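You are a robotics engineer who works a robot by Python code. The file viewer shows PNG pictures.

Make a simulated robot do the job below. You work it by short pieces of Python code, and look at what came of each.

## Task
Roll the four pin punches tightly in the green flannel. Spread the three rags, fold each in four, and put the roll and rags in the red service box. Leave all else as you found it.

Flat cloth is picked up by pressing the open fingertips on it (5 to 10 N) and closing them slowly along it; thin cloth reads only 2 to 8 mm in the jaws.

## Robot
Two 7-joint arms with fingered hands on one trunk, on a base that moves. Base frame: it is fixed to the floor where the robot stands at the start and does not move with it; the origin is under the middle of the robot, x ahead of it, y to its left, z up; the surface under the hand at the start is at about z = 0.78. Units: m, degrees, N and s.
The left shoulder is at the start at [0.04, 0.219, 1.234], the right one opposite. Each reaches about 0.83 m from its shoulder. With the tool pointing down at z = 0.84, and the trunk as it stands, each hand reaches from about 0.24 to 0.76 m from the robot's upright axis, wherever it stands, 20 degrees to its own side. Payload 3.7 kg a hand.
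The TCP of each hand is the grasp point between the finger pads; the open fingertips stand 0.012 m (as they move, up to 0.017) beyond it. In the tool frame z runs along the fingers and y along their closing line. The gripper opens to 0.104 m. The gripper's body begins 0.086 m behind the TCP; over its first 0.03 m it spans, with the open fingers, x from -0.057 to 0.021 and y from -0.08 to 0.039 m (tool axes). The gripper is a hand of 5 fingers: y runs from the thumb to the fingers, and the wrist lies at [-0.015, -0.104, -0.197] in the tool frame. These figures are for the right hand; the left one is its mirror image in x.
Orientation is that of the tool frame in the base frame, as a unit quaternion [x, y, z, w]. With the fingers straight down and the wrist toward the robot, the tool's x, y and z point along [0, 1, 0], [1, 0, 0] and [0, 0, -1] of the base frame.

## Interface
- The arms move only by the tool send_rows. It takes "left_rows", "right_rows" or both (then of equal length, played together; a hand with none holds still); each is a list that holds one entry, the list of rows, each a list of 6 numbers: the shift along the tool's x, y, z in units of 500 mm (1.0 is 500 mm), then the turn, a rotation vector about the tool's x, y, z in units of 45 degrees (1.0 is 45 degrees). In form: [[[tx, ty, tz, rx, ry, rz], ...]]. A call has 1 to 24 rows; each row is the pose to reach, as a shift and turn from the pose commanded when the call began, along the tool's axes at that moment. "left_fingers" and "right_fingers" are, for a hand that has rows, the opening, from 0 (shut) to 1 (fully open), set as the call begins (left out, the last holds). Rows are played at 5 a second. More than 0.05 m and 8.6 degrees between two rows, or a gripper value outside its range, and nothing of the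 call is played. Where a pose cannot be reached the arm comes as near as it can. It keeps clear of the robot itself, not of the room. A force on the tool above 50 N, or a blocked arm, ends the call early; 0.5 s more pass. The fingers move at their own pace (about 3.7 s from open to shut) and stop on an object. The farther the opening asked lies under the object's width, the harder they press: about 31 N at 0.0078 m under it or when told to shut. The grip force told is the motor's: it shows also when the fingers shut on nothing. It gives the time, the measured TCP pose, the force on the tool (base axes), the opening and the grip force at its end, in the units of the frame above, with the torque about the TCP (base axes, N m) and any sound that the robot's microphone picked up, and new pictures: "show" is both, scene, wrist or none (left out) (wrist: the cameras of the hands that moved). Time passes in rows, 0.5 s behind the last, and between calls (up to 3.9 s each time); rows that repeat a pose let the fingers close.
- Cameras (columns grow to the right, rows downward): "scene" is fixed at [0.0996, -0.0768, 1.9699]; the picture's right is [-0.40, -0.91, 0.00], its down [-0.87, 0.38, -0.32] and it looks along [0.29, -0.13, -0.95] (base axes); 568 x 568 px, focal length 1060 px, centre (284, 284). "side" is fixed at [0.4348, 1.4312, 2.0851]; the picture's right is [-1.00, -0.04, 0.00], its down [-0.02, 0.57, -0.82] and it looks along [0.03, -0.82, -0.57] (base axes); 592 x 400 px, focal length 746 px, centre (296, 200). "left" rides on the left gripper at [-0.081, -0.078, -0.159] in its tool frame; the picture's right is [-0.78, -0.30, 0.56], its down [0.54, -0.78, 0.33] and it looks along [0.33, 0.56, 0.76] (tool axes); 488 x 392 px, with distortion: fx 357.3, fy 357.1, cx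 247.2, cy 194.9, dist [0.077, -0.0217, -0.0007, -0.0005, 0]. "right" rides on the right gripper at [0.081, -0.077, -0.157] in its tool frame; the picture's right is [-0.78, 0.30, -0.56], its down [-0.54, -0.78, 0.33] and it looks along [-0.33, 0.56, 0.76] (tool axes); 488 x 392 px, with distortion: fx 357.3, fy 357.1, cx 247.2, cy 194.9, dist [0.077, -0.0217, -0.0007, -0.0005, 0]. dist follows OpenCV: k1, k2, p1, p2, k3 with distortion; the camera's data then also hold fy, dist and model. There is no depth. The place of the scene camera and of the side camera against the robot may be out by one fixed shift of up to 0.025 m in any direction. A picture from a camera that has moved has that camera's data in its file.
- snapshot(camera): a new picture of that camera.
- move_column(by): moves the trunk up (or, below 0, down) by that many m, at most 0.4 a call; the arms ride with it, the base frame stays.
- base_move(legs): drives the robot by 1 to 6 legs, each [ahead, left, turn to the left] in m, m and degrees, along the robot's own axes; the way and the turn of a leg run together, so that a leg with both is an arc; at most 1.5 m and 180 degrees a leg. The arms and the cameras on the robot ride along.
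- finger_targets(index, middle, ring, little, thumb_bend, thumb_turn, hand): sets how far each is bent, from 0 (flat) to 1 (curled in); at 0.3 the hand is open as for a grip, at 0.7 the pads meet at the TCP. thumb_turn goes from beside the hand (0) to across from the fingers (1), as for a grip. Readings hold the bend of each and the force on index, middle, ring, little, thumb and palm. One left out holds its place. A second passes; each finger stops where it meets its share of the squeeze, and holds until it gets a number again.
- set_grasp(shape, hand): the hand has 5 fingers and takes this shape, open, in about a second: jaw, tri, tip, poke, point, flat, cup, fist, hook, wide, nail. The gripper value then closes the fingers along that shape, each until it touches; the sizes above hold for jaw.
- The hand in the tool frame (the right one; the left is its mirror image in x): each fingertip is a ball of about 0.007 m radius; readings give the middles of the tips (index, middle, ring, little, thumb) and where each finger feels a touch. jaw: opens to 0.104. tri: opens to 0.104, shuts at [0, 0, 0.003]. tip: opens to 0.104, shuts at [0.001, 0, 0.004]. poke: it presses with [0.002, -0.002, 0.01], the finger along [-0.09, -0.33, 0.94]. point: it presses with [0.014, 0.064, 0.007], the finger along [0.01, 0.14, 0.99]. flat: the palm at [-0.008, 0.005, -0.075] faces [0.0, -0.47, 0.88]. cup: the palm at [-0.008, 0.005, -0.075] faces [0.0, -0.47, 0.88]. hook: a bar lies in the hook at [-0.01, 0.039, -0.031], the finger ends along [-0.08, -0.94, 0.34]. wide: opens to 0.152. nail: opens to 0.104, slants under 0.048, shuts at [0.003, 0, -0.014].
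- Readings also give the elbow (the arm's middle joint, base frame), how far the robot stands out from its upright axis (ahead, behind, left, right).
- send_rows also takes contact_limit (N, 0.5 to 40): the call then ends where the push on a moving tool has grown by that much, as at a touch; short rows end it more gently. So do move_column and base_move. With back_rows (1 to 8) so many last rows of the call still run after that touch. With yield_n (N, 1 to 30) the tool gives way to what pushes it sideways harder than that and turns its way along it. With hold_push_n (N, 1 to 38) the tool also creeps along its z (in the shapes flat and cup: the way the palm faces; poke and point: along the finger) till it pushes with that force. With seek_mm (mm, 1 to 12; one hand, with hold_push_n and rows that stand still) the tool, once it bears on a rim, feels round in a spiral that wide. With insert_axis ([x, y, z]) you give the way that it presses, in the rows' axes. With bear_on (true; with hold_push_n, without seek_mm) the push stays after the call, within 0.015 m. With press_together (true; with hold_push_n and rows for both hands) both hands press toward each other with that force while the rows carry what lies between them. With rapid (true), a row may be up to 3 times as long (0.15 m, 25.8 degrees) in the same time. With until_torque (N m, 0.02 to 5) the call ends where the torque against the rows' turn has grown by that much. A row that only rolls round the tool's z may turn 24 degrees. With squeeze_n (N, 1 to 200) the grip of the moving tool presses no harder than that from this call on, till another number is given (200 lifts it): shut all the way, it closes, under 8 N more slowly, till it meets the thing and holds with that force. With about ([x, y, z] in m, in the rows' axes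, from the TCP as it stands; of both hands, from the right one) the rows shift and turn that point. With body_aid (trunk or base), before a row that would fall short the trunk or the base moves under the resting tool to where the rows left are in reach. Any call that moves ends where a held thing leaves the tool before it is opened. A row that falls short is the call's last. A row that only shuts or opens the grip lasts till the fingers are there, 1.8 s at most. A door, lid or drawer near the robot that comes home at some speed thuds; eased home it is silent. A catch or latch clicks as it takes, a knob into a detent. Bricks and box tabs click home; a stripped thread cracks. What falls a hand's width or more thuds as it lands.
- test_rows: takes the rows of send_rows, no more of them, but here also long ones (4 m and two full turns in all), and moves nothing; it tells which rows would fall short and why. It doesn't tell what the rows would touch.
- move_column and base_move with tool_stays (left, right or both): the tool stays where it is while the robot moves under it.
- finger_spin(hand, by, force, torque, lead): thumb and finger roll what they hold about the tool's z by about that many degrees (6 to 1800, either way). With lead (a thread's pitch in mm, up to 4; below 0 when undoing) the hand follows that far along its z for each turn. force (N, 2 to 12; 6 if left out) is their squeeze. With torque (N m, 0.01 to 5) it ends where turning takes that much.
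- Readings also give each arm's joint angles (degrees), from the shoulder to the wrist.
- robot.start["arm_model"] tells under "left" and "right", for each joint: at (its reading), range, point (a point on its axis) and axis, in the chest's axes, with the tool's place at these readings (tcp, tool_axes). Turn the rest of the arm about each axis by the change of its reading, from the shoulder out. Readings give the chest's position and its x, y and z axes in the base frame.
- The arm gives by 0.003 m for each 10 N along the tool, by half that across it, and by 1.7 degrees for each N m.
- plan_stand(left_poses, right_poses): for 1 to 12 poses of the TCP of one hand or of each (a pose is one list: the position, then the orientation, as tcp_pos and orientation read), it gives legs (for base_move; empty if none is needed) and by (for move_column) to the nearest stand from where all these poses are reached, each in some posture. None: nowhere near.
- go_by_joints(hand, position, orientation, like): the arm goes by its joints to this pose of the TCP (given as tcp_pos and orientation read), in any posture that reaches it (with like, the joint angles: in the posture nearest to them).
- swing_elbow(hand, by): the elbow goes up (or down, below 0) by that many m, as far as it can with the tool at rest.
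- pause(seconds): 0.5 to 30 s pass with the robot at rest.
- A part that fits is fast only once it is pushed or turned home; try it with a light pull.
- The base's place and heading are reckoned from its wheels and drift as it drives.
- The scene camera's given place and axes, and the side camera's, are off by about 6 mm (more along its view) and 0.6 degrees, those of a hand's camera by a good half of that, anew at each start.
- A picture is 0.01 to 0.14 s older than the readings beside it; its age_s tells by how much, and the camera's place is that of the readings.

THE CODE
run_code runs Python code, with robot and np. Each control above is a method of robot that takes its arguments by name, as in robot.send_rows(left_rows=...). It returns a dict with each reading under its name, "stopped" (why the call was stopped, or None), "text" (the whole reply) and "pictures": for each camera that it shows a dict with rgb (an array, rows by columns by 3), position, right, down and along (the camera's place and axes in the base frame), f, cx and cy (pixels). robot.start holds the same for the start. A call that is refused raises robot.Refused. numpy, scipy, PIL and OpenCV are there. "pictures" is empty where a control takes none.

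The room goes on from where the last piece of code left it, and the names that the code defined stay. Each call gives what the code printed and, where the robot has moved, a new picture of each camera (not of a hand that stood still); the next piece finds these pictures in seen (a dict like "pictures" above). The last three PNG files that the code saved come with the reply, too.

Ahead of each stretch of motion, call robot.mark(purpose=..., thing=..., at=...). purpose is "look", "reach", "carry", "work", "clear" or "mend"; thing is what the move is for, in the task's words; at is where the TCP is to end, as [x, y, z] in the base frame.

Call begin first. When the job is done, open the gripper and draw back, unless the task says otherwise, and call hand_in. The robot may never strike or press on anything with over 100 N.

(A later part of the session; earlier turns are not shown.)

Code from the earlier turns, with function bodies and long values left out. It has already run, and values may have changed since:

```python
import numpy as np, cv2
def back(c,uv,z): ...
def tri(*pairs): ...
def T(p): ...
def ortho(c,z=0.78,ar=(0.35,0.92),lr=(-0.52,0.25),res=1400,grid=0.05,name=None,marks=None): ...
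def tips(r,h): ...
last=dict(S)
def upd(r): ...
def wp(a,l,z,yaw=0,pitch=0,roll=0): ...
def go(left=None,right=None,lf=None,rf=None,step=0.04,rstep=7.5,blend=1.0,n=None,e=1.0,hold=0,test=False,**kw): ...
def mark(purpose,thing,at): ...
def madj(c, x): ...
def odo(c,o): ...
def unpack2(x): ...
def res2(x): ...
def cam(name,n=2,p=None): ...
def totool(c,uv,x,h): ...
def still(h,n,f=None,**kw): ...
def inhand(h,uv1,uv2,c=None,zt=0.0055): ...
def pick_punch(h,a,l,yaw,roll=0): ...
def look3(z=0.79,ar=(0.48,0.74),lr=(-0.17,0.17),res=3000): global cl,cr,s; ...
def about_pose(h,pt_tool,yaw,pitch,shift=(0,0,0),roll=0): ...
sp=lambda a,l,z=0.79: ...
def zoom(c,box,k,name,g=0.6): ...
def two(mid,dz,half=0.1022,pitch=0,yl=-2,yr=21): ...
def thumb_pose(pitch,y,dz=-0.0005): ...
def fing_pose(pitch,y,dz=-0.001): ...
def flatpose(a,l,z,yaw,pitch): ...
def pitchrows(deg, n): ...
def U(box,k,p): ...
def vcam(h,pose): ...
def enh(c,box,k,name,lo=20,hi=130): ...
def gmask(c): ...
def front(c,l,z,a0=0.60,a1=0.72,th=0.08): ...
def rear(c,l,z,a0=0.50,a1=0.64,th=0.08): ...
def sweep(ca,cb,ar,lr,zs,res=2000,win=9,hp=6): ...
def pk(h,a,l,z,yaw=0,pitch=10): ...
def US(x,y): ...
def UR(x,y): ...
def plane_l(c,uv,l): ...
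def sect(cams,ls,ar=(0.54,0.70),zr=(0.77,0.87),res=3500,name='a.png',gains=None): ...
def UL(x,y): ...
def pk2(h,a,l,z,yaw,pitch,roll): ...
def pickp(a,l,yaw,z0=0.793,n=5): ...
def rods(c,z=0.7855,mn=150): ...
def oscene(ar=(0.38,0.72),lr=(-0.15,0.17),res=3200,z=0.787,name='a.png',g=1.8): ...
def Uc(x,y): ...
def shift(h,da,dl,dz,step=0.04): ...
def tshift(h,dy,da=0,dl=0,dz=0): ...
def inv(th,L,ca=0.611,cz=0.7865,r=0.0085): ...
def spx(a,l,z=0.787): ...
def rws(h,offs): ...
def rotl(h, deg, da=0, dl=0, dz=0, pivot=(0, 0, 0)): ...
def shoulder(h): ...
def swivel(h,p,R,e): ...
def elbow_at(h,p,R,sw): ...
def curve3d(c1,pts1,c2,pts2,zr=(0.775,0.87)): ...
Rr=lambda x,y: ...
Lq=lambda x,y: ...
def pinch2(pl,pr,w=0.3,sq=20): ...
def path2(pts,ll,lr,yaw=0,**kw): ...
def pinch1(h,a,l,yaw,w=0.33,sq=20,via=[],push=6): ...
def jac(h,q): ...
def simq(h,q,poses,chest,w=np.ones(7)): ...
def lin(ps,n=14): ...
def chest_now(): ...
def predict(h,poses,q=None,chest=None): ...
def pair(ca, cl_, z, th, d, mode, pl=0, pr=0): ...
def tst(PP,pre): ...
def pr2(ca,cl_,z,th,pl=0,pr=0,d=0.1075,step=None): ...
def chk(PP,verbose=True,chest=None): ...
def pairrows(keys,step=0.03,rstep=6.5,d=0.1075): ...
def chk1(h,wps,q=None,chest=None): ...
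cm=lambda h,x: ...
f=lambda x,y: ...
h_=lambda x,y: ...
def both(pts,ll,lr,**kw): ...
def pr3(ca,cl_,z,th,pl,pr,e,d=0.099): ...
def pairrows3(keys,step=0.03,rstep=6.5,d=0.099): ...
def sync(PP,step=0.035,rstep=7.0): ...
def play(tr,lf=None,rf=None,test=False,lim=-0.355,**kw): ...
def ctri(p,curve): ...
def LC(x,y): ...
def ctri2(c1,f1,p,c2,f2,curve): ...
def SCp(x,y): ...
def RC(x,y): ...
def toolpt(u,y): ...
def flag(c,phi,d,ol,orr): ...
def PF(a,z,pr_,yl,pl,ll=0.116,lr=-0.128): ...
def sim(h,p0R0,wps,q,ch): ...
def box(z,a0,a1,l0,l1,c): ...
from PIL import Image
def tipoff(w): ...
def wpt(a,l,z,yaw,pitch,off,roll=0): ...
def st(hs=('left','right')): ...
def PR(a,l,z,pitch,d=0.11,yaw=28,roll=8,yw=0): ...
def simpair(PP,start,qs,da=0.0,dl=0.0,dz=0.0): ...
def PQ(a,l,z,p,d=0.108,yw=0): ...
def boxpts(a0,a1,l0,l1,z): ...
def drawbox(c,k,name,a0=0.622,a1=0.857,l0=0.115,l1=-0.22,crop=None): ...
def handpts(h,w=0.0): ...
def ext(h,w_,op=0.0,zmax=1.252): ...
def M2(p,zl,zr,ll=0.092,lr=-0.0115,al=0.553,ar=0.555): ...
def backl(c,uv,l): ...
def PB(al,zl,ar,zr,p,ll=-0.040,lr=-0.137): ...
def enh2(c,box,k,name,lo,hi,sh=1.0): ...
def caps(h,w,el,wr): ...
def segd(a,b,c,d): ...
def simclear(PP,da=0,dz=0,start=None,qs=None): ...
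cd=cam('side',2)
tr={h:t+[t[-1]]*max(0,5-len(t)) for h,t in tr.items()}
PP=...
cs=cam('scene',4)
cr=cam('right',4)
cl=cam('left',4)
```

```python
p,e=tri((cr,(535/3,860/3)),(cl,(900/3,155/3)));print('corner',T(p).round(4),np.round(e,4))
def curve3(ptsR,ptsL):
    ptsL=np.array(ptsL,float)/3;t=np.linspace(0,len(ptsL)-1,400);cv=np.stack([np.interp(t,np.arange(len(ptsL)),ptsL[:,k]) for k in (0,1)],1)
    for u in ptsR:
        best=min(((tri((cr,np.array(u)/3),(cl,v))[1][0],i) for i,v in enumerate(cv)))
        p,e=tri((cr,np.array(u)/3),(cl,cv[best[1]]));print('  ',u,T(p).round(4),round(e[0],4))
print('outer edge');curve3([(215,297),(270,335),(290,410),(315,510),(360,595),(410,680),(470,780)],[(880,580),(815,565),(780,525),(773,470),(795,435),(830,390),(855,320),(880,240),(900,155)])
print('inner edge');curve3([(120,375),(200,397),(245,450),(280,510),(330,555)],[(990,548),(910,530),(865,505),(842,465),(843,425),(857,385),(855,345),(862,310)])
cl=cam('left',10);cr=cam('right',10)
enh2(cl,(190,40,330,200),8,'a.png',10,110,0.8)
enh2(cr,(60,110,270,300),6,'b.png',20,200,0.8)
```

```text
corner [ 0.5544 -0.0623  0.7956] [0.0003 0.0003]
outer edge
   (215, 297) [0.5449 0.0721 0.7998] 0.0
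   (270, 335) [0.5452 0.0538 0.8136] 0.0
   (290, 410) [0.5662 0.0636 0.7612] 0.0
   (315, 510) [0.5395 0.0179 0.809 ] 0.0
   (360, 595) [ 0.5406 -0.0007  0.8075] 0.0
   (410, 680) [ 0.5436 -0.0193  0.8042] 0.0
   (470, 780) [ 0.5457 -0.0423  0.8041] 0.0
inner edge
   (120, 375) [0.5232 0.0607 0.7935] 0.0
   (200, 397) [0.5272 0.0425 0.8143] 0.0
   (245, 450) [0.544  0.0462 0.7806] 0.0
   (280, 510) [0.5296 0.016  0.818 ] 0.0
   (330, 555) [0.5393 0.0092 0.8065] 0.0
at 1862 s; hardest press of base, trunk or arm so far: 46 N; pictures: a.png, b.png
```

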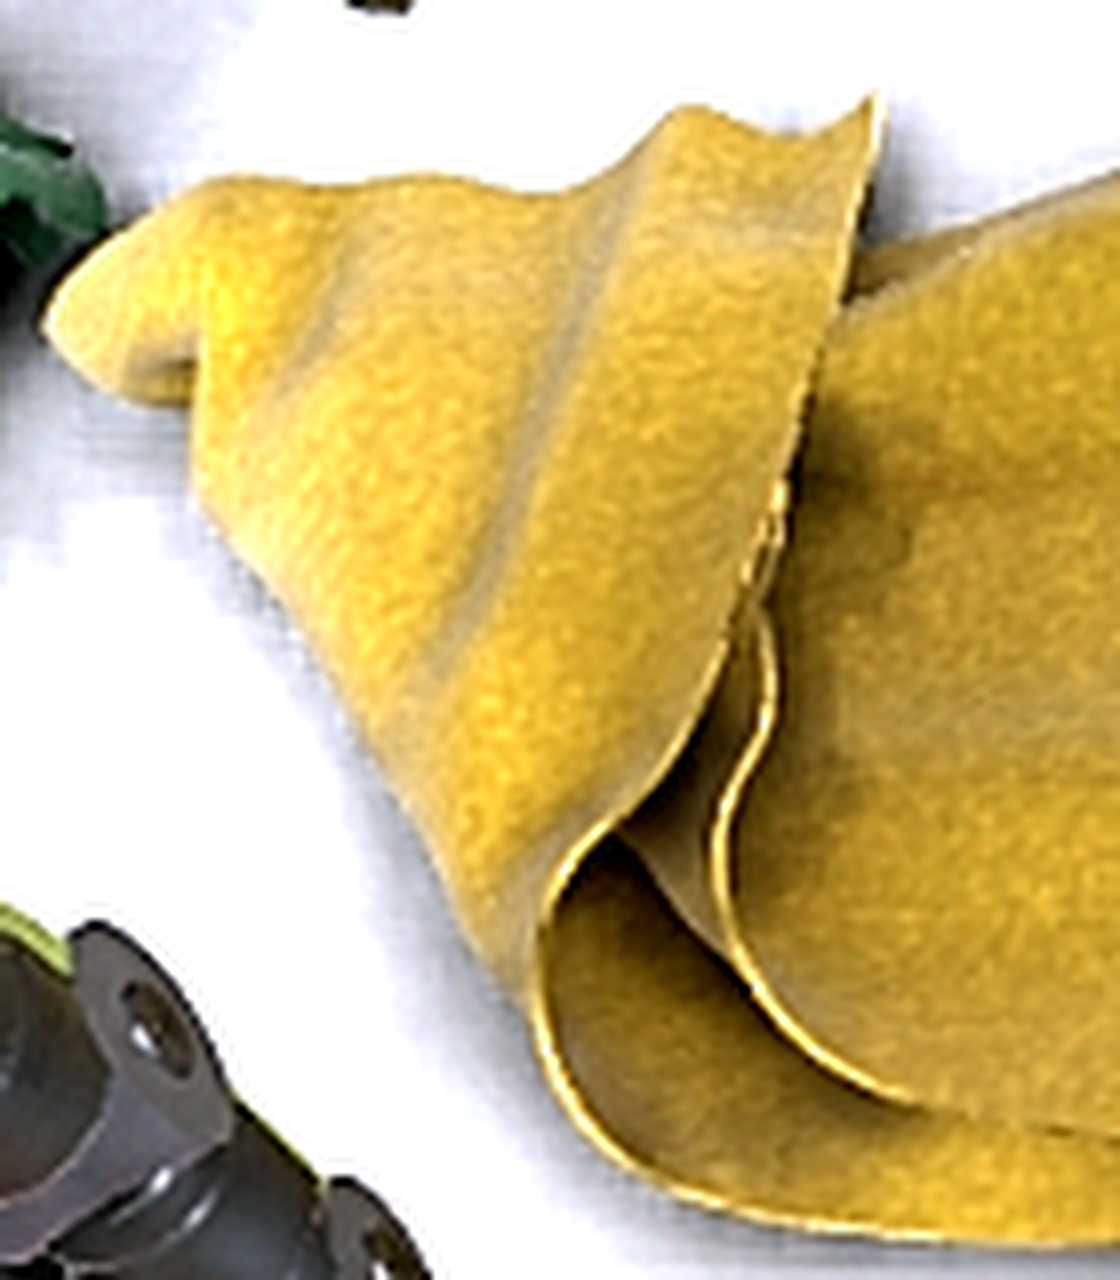

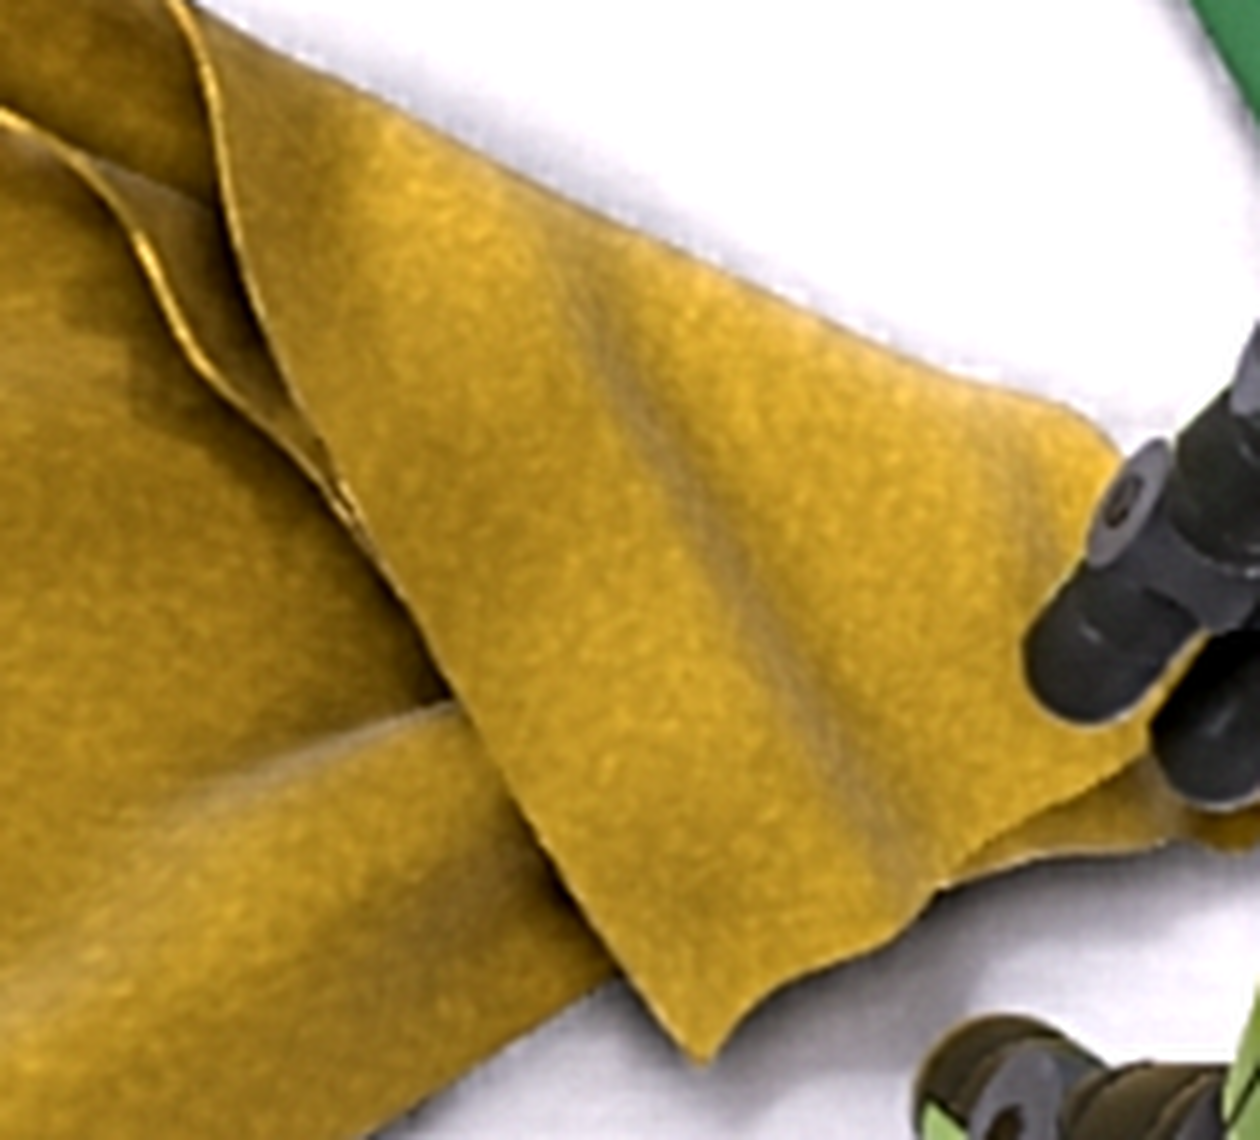

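```python
mark('mend','yellow rag: turn the folded-over corner back',[0.63,0.06,0.80])
go(right=[wp(0.552,-0.02,0.842,15,12,0),wp(0.548,-0.001,0.826,6,16,0),wp(0.548,-0.001,0.8035,6,16,0)+(0.008,)],rf=0.3,step=0.02);st('right')
print(T(tips(last,'right').T).T.round(4))
cl=cam('left',3);im0=cl['rgb']
go(right=[wp(0.559,0.0,0.802,6,14,0)],rf=0.0,n=6,hold=3,squeeze_n=21);st('right')
go(right=[wp(0.562,0.006,0.828,12,12,0),wp(0.578,0.024,0.85,28,9,0)],step=0.016);st('right')
cr=cam('right',2);cl=cam('left',3);cs=cam('scene',2)
Image.fromarray(np.hstack([np.clip(im0*1.6,0,255).astype(np.uint8),np.clip(cl['rgb']*1.6,0,255).astype(np.uint8)])).resize((1952,784),Image.LANCZOS).save('a.png')
Image.fromarray(cr['rgb']).resize((976,784),Image.LANCZOS).save('b.png')
```

```text
right tcp [ 0.5481 -0.0026  0.8029] ypr [ 6.2 15.8 -0.2] F [-0.1  0.8  0.1] w 0.0315 gf 0.0 ff [0.0, 0.0, 0.0, 0.1, 0.1, 0.0] elbow [ 0.185 -0.239  0.947] q [20.6, 19.3, -45.3, 96.4, -9.1, -58.1, 48.6]
   t 1864.3 stopped None
[[ 0.5716  0.0058  0.8048]
 [ 0.5721 -0.0101  0.8051]
 [ 0.5731 -0.0284  0.8091]
 [ 0.5733 -0.0423  0.8212]
 [ 0.526  -0.0051  0.794 ]]
right tcp [0.559  0.0008 0.8018] ypr [ 5.5 14.1  0.2] F [-0.4  0.9  0.4] w 0.0 gf 20.5 ff [0.0, 0.0, 0.1, 0.0, 0.1, 0.1] elbow [ 0.196 -0.231  0.949] q [22.8, 17.8, -45.0, 93.4, -6.8, -58.6, 47.6]
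   t 1866.7 stopped None
right tcp [0.5774 0.023  0.8506] ypr [28.1  8.9  0. ] F [-0.2  0.9  0.1] w 0.0 gf 21.2 ff [0.0, 0.0, 0.0, 0.0, 0.0, 0.1] elbow [ 0.255 -0.255  0.996] q [36.8, 22.9, -49.1, 91.2, 25.8, -56.4, 22.1]
   t 1868.2 stopped None
at 1868 s; hardest press of base, trunk or arm so far: 46 N; pictures: scene, right, side, a.png, b.png
```

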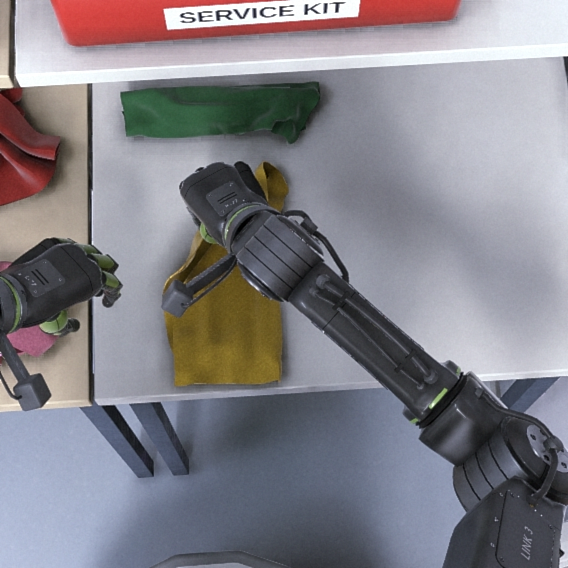

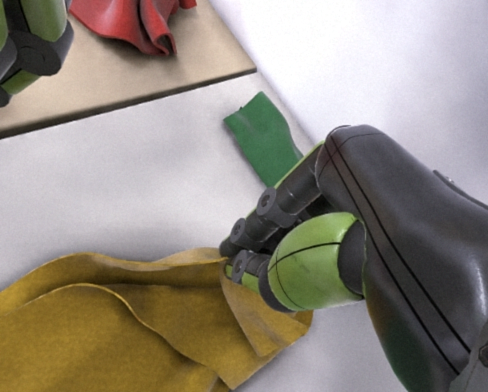

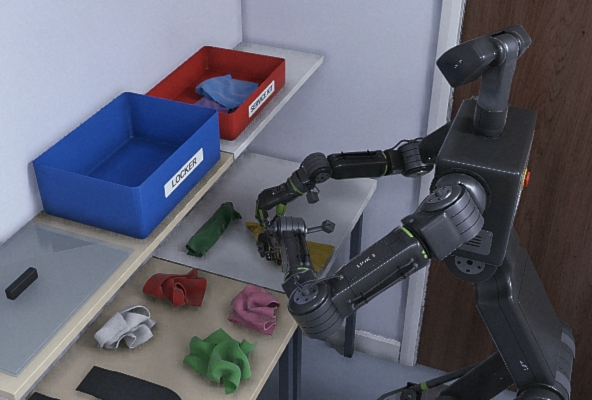

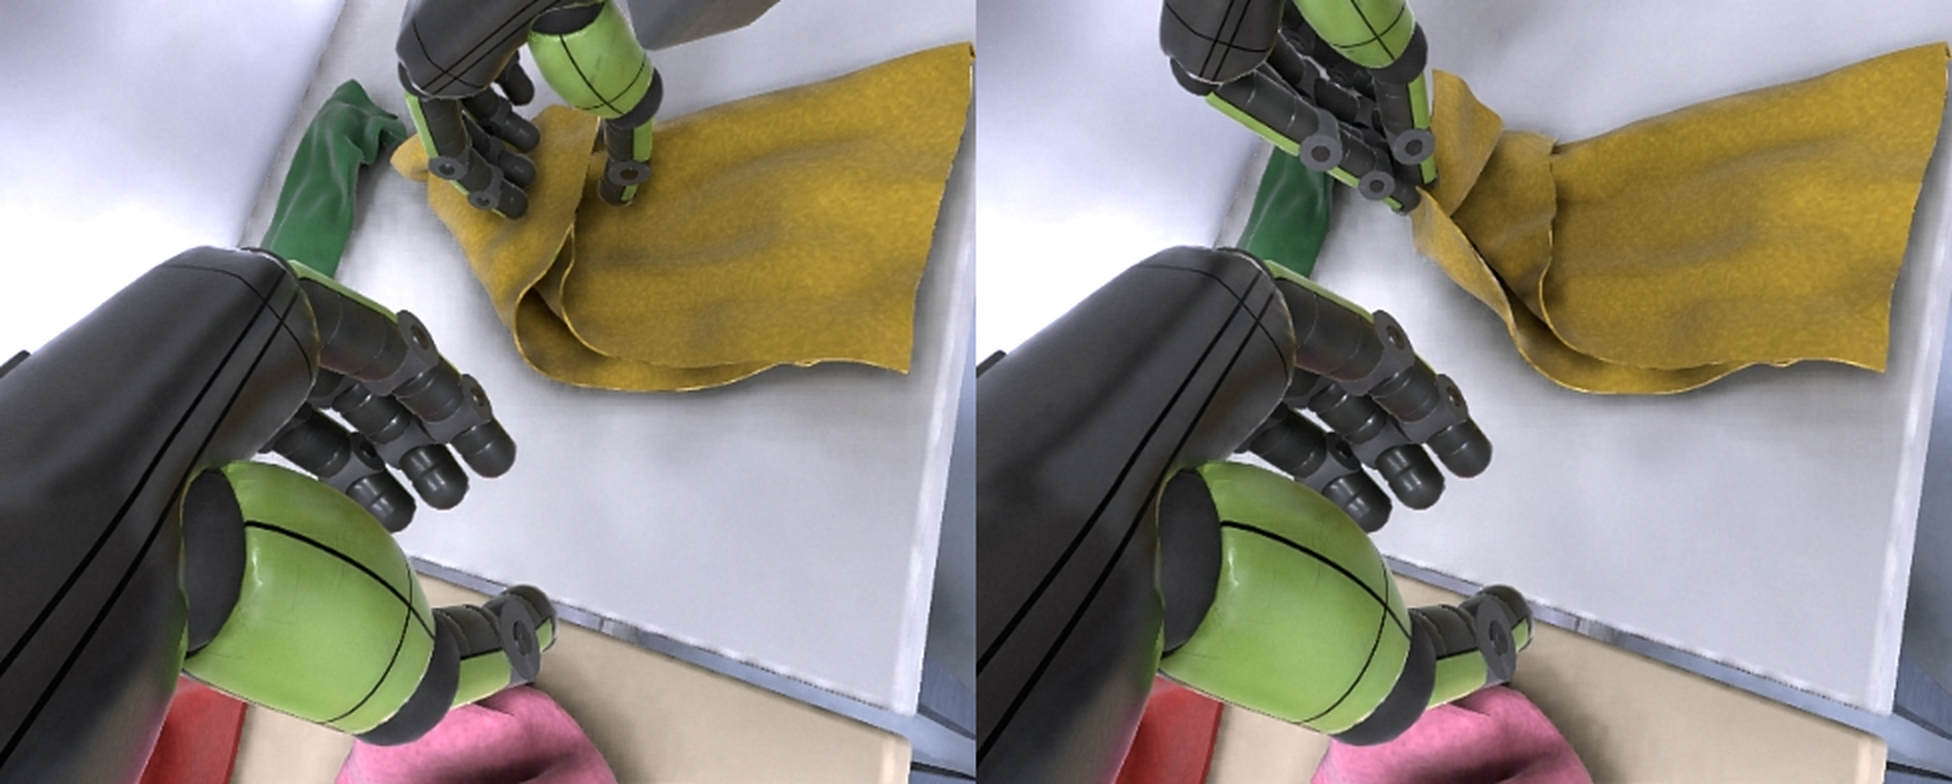

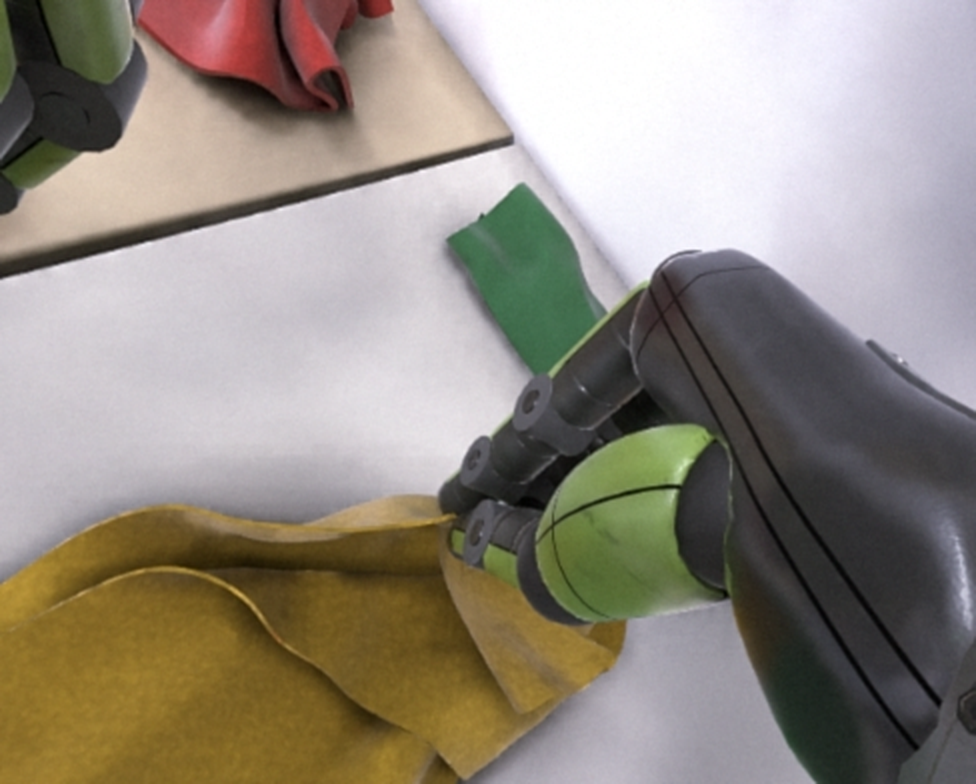

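```python
P=[wp(0.60,0.045,0.852,48,4,0),wp(0.62,0.064,0.83,66,-3,0),wp(0.628,0.072,0.803,72,-8,0)]
go(right=P,step=0.016,test='q')
go(right=P,step=0.016);st('right')
cr=cam('right',2);cl=cam('left',3);cs=cam('scene',3)
Image.fromarray(np.hstack([np.clip(cl['rgb']*1.6,0,255).astype(np.uint8),cr['rgb']])).resize((1952,784),Image.LANCZOS).save('b.png')
oscene((0.38,0.72),(-0.12,0.16),3200,0.785,'a.png',1.5)
```

```text
right n 9 elbow l min -0.254 max -0.078 zmin 1.003 zmax 1.112 amax 0.352 wrist l min -0.055 q end [ 66.  -9. -55.  10.  76. -58. -65.] margin [104.  14.  90.   8.  88.  56. 107.]
right tcp [0.6303 0.0739 0.8018] ypr [72.  -7.8  0.1] F [-0.3  0.9  0.4] w 0.0 gf 21.0 ff [0.0, 0.0, 0.0, 0.0, 0.0, 0.0] elbow [ 0.352 -0.084  1.109] q [66.1, -8.0, -57.7, 11.9, 77.9, -57.7, -63.8]
   t 1870.8 stopped None
at 1871 s; hardest press of base, trunk or arm so far: 46 N; pictures: scene, right, side, b.png, a.png
```

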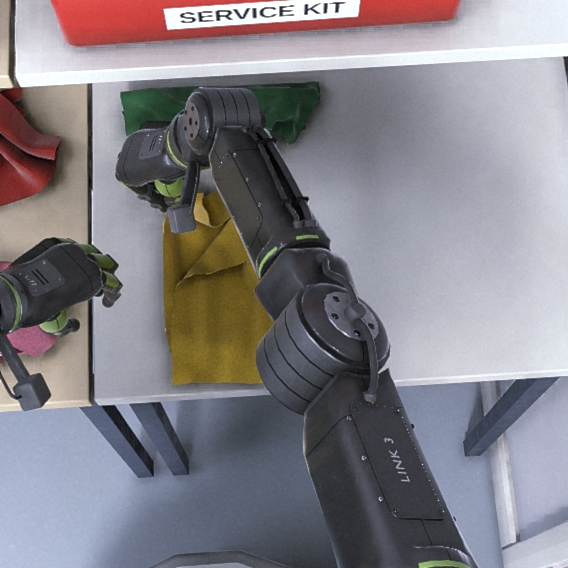

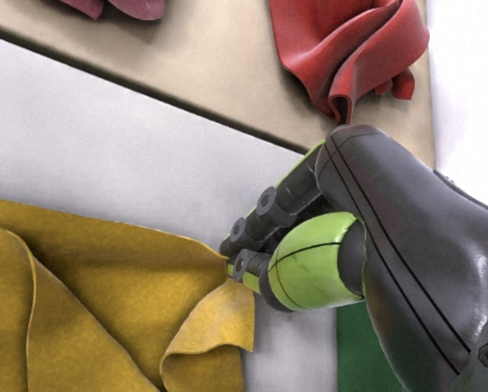

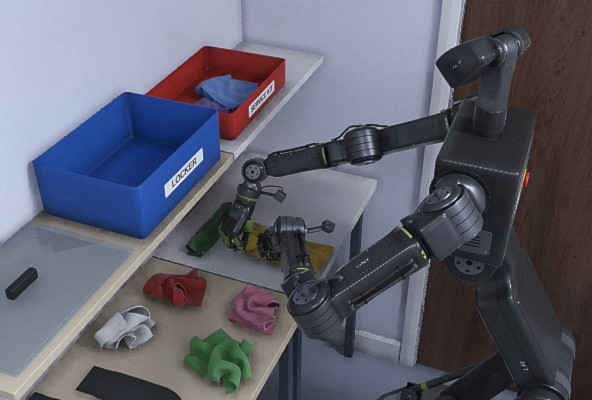

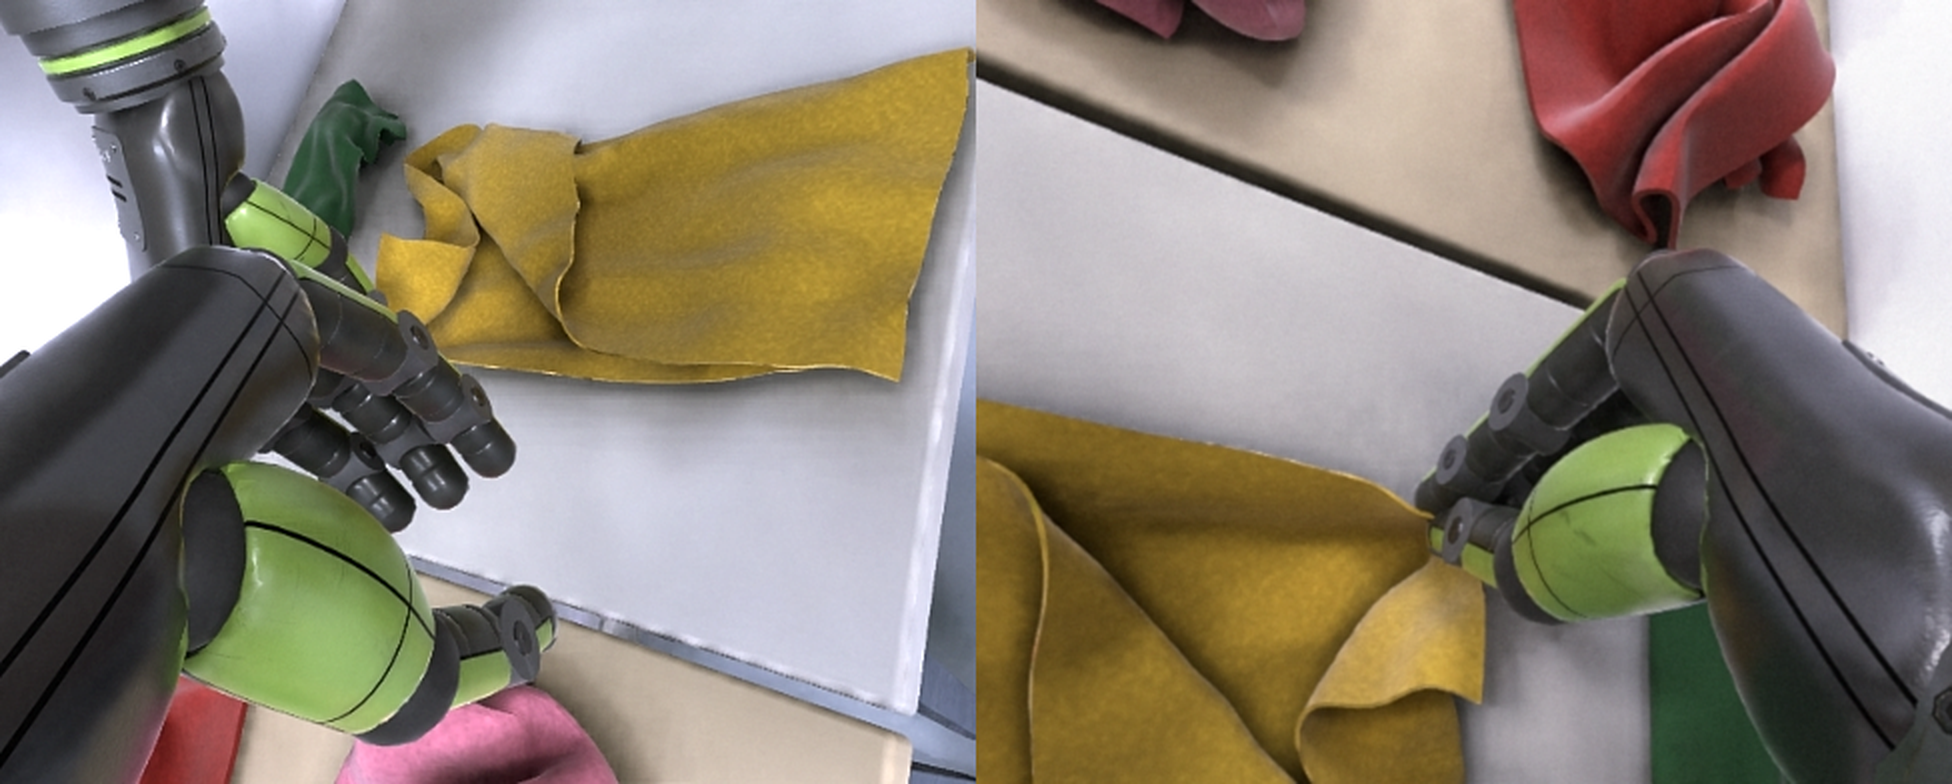

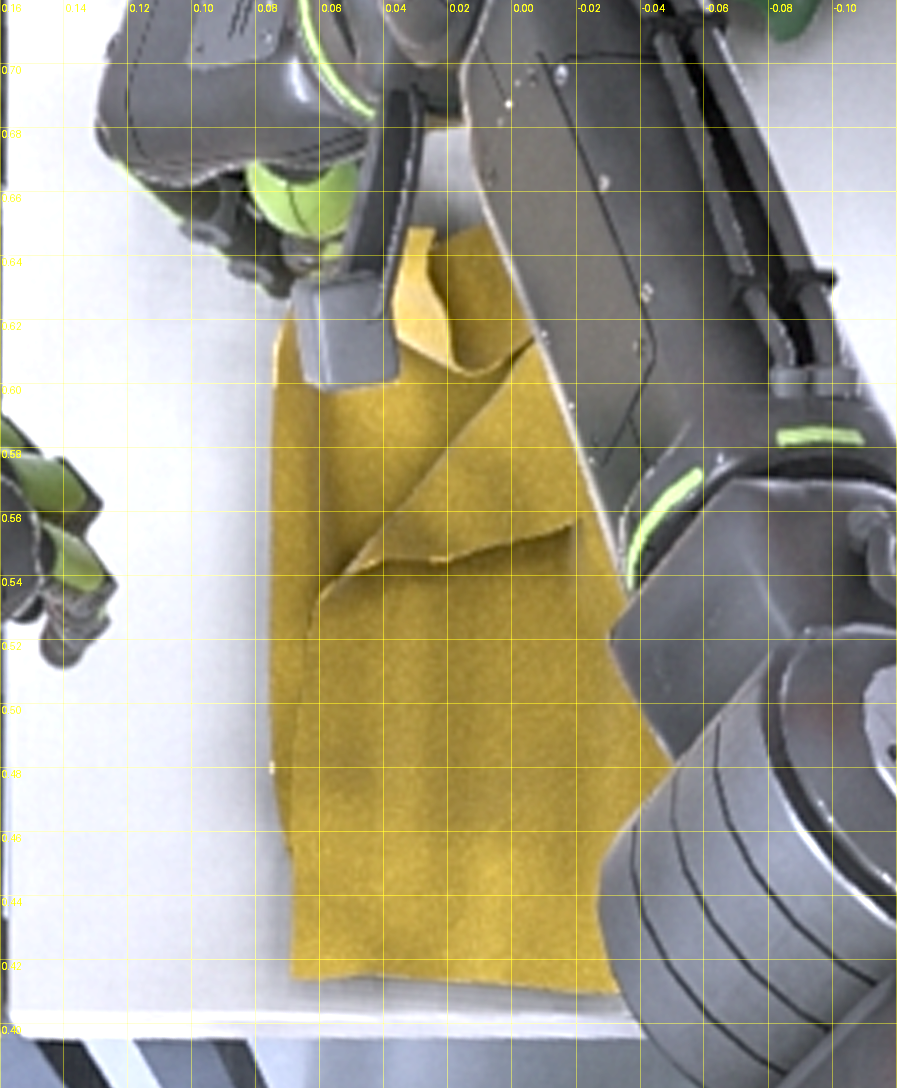

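```python
go(right=[wp(0.631,0.082,0.804,72,-8,0)],rf=0.22,n=5)
go(right=[wp(0.628,0.083,0.835,68,-5,0),wp(0.635,0.06,0.855,52,2,0),wp(0.64,0.03,0.855,35,6,0)],rf=0.3,step=0.02);st('right')
cr=cam('right',4);cl=cam('left',4);cs=cam('scene',3)
Image.fromarray(np.clip(cr['rgb']*1.15,0,255).astype(np.uint8)).resize((1464,1176),Image.LANCZOS).save('b.png')
enh2(cl,(160,20,340,220),6,'a.png',10,120,0.6)
```

```text
right tcp [0.6396 0.0297 0.8555] ypr [34.8  6.4  0. ] F [-0.3  0.8  0.4] w 0.032 gf 0.1 ff [0.0, 0.0, 0.0, 0.0, 0.0, 0.1] elbow [ 0.319 -0.245  1.061] q [55.5, 21.5, -65.2, 70.7, 48.1, -45.6, 12.3]
   t 1875.0 stopped None
at 1875 s; hardest press of base, trunk or arm so far: 46 N; pictures: scene, right, side, b.png, a.png
```

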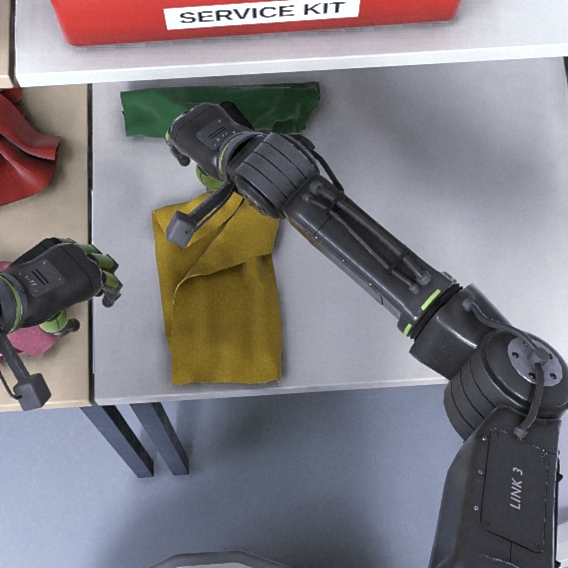

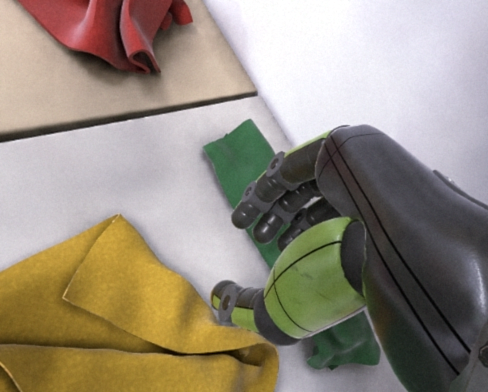

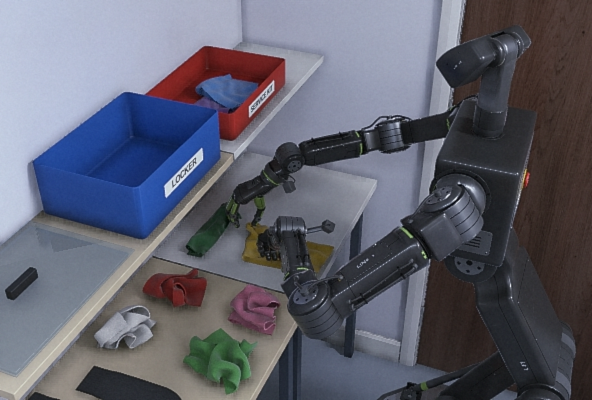

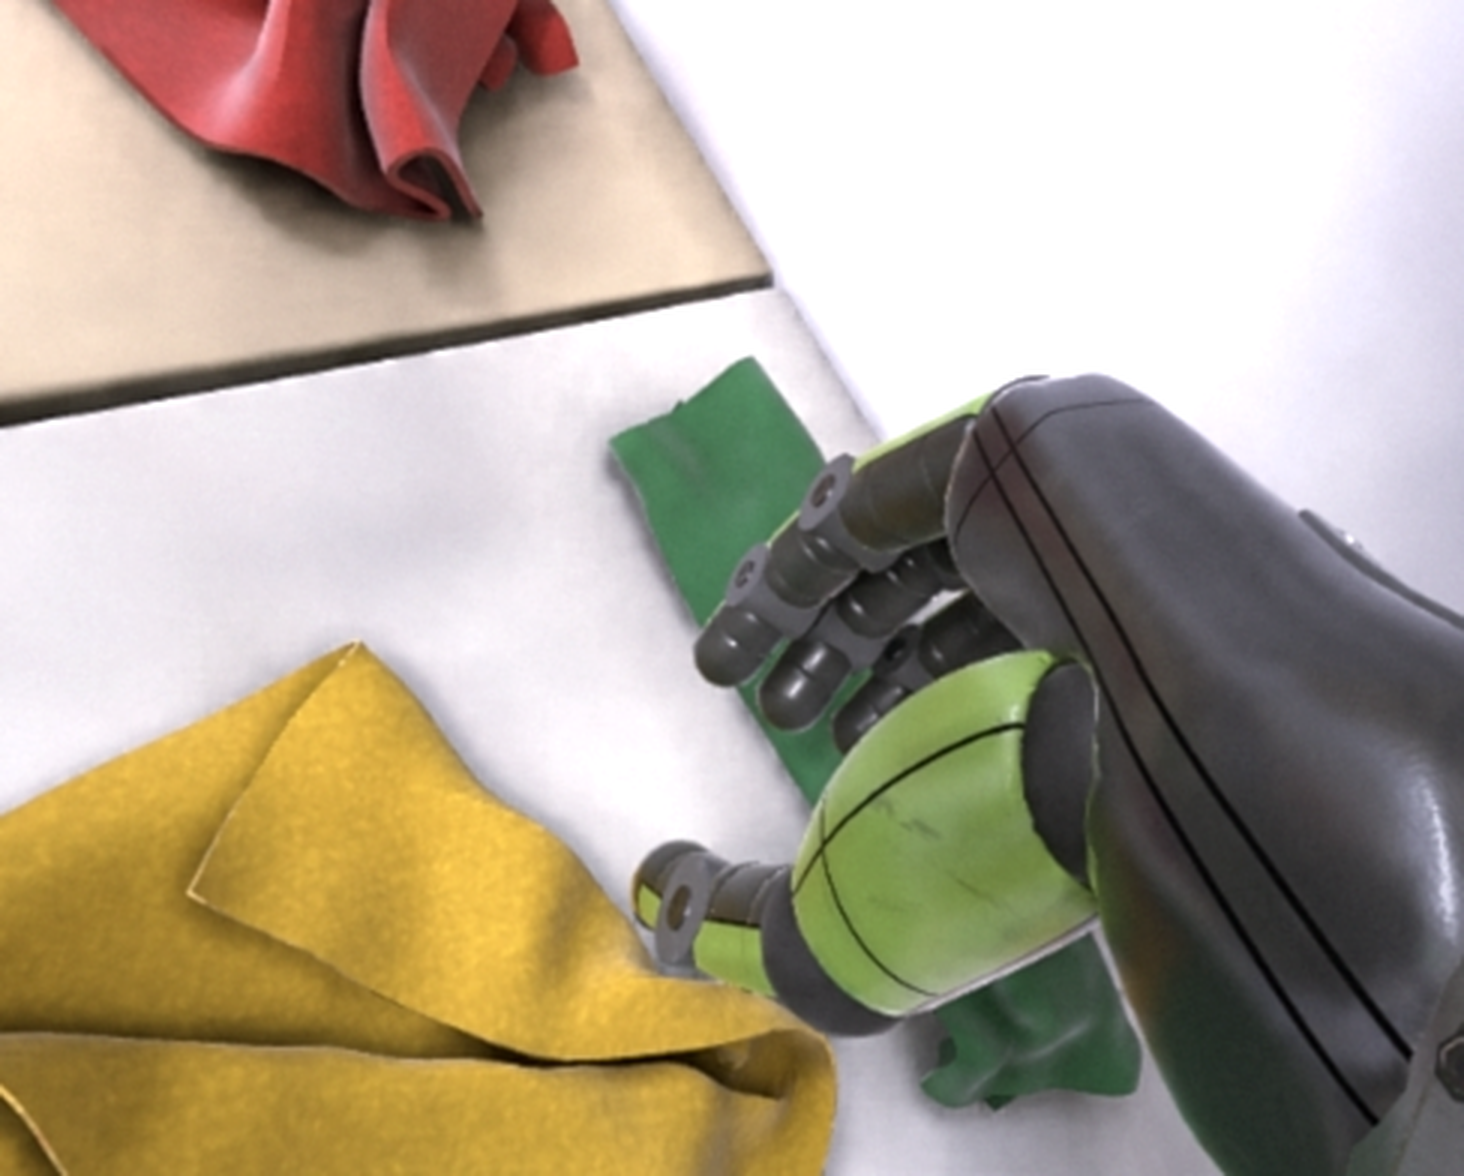

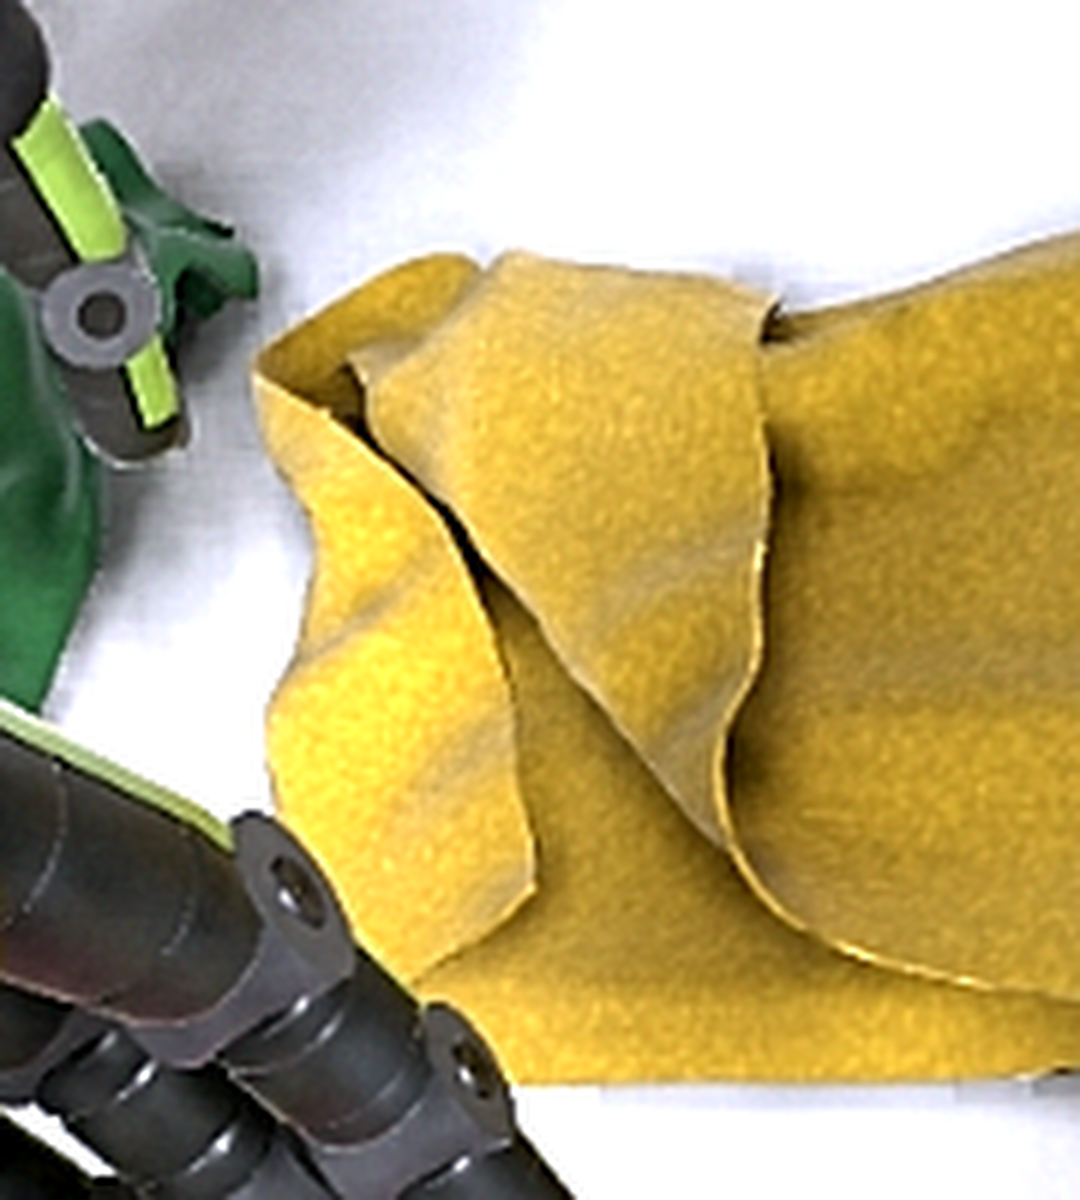

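```python
p,e=tri((cr,(190/3,893/3)),(cl,(160+535/6,20+888/6)));print('outer corner',T(p).round(4),np.round(e,4))
p,e=tri((cr,(778/3,1030/3)),(cl,(160+255/6,20+368/6)));print('horn',T(p).round(4),np.round(e,4))
print(T(back(cr,(358/3,642/3),0.785)).round(3))
for z in (0.785,0.795,0.805): print(z,T(back(cl,(160+778/6,20+300/6),z)).round(3),T(back(cs,(273,251),z)).round(3))
oscene((0.50,0.72),(-0.10,0.12),4500,0.79,'a.png',1.5)
curve3([(260,925),(350,978),(450,1025)],[(480+x/2,60+y/2) for x,y in [(535,888),(520,780),(512,690),(480,585),(440,510),(380,460)]])
```

```text
outer corner [0.5727 0.0581 0.7913] [0. 0.]
horn [ 0.6445 -0.0237  0.823 ] [0.0001 0.0001]
[0.626 0.091 0.785]
0.785 [ 0.569 -0.053  0.785] [ 0.568 -0.055  0.785]
0.795 [ 0.56  -0.043  0.795] [ 0.564 -0.055  0.795]
0.805 [ 0.551 -0.034  0.805] [ 0.561 -0.055  0.805]
   (260, 925) [0.5813 0.0472 0.7876] 0.0
   (350, 978) [0.5906 0.0299 0.7875] 0.0
   (450, 1025) [0.604  0.0111 0.7846] 0.0
at 1875 s; hardest press of base, trunk or arm so far: 46 N; pictures: a.png
```

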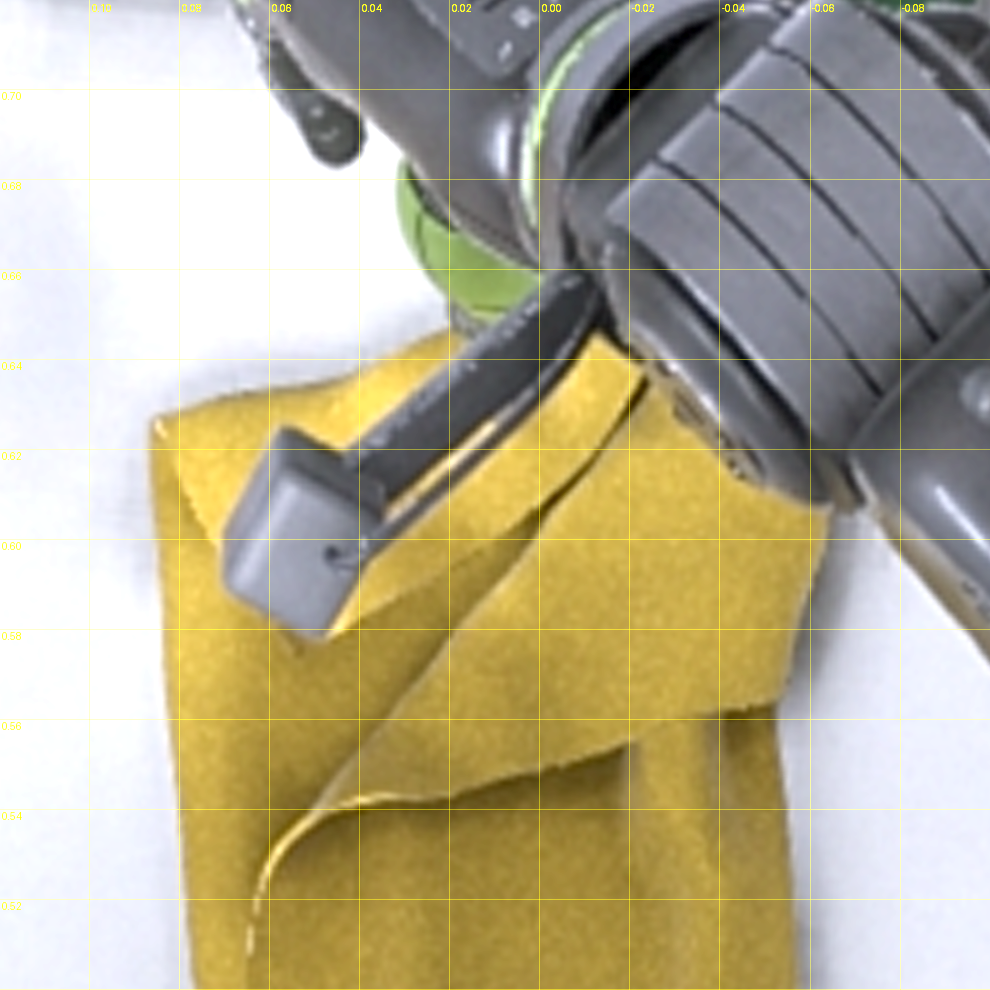

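```python
upd(robot.swing_elbow(hand='right',by=-0.065))
PP=[(wp(0.52,0.125,0.865,-36,8),wp(0.61,-0.045,0.87,35,5)),(wp(0.574,0.058,0.825,-20,11),wp(0.585,-0.09,0.868,35,4))]
simclear(PP)
play(sync(PP,0.028,6),0.28,0.28);st()
tp=list(T(tips(last,'left').T).T);print(np.array(tp).round(4))
cl=cam('left',4);cr=cam('right',4)
ortho(cl,0.789,(0.53,0.67),(-0.04,0.12),6000,0.02,'a.png',marks=tp);
im=np.array(Image.open('a.png')).astype(np.float32)*1.6;Image.fromarray(np.clip(im,0,255).astype(np.uint8)).save('a.png')
Image.fromarray(np.clip(cr['rgb']*1.15,0,255).astype(np.uint8)).resize((1464,1176),Image.LANCZOS).save('b.png')
```

```text
l [0.52  0.125 0.865] el [0.27 0.46 1.06] wr [0.42 0.21 1.05] mg 37 q4 | r [ 0.61  -0.045  0.87 ] el [ 0.26 -0.24  0.99] wr [ 0.52 -0.13  1.06] mg 32 q2 |  clear 0.115 fing-fing
l [0.574 0.058 0.825] el [0.28 0.36 1.02] wr [0.45 0.12 1.  ] mg 38 q2 | r [ 0.585 -0.09   0.868] el [ 0.23 -0.28  0.99] wr [ 0.5  -0.17  1.06] mg 42 q2 |  clear 0.059 cam-cam
left tcp [0.575  0.0569 0.8253] ypr [-19.7  11.1  -0. ] F [-0.1 -0.   0.2] w 0.0291 gf 0.0 ff [0.0, 0.0, 0.0, 0.0, 0.0, 0.1] elbow [0.283 0.363 1.016] q [46.2, 16.2, -70.1, 83.9, 12.3, -54.6, 51.5]
right tcp [ 0.5859 -0.091   0.8688] ypr [34.9  4.   0.1] F [-0.4  1.   0.2] w 0.0312 gf 0.1 ff [0.0, 0.1, 0.0, 0.0, 0.1, 0.0] elbow [ 0.233 -0.285  0.994] q [32.3, 27.6, -27.9, 89.2, 44.7, -65.5, -9.4]
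   t 1878.8 stopped None
[[0.594  0.0441 0.8252]
 [0.5997 0.0604 0.8257]
 [0.6049 0.0763 0.8291]
 [0.61   0.0902 0.842 ]
 [0.5544 0.0638 0.8174]]
at 1879 s; hardest press of base, trunk or arm so far: 46 N; pictures: scene, right, left, side, a.png, b.png
```

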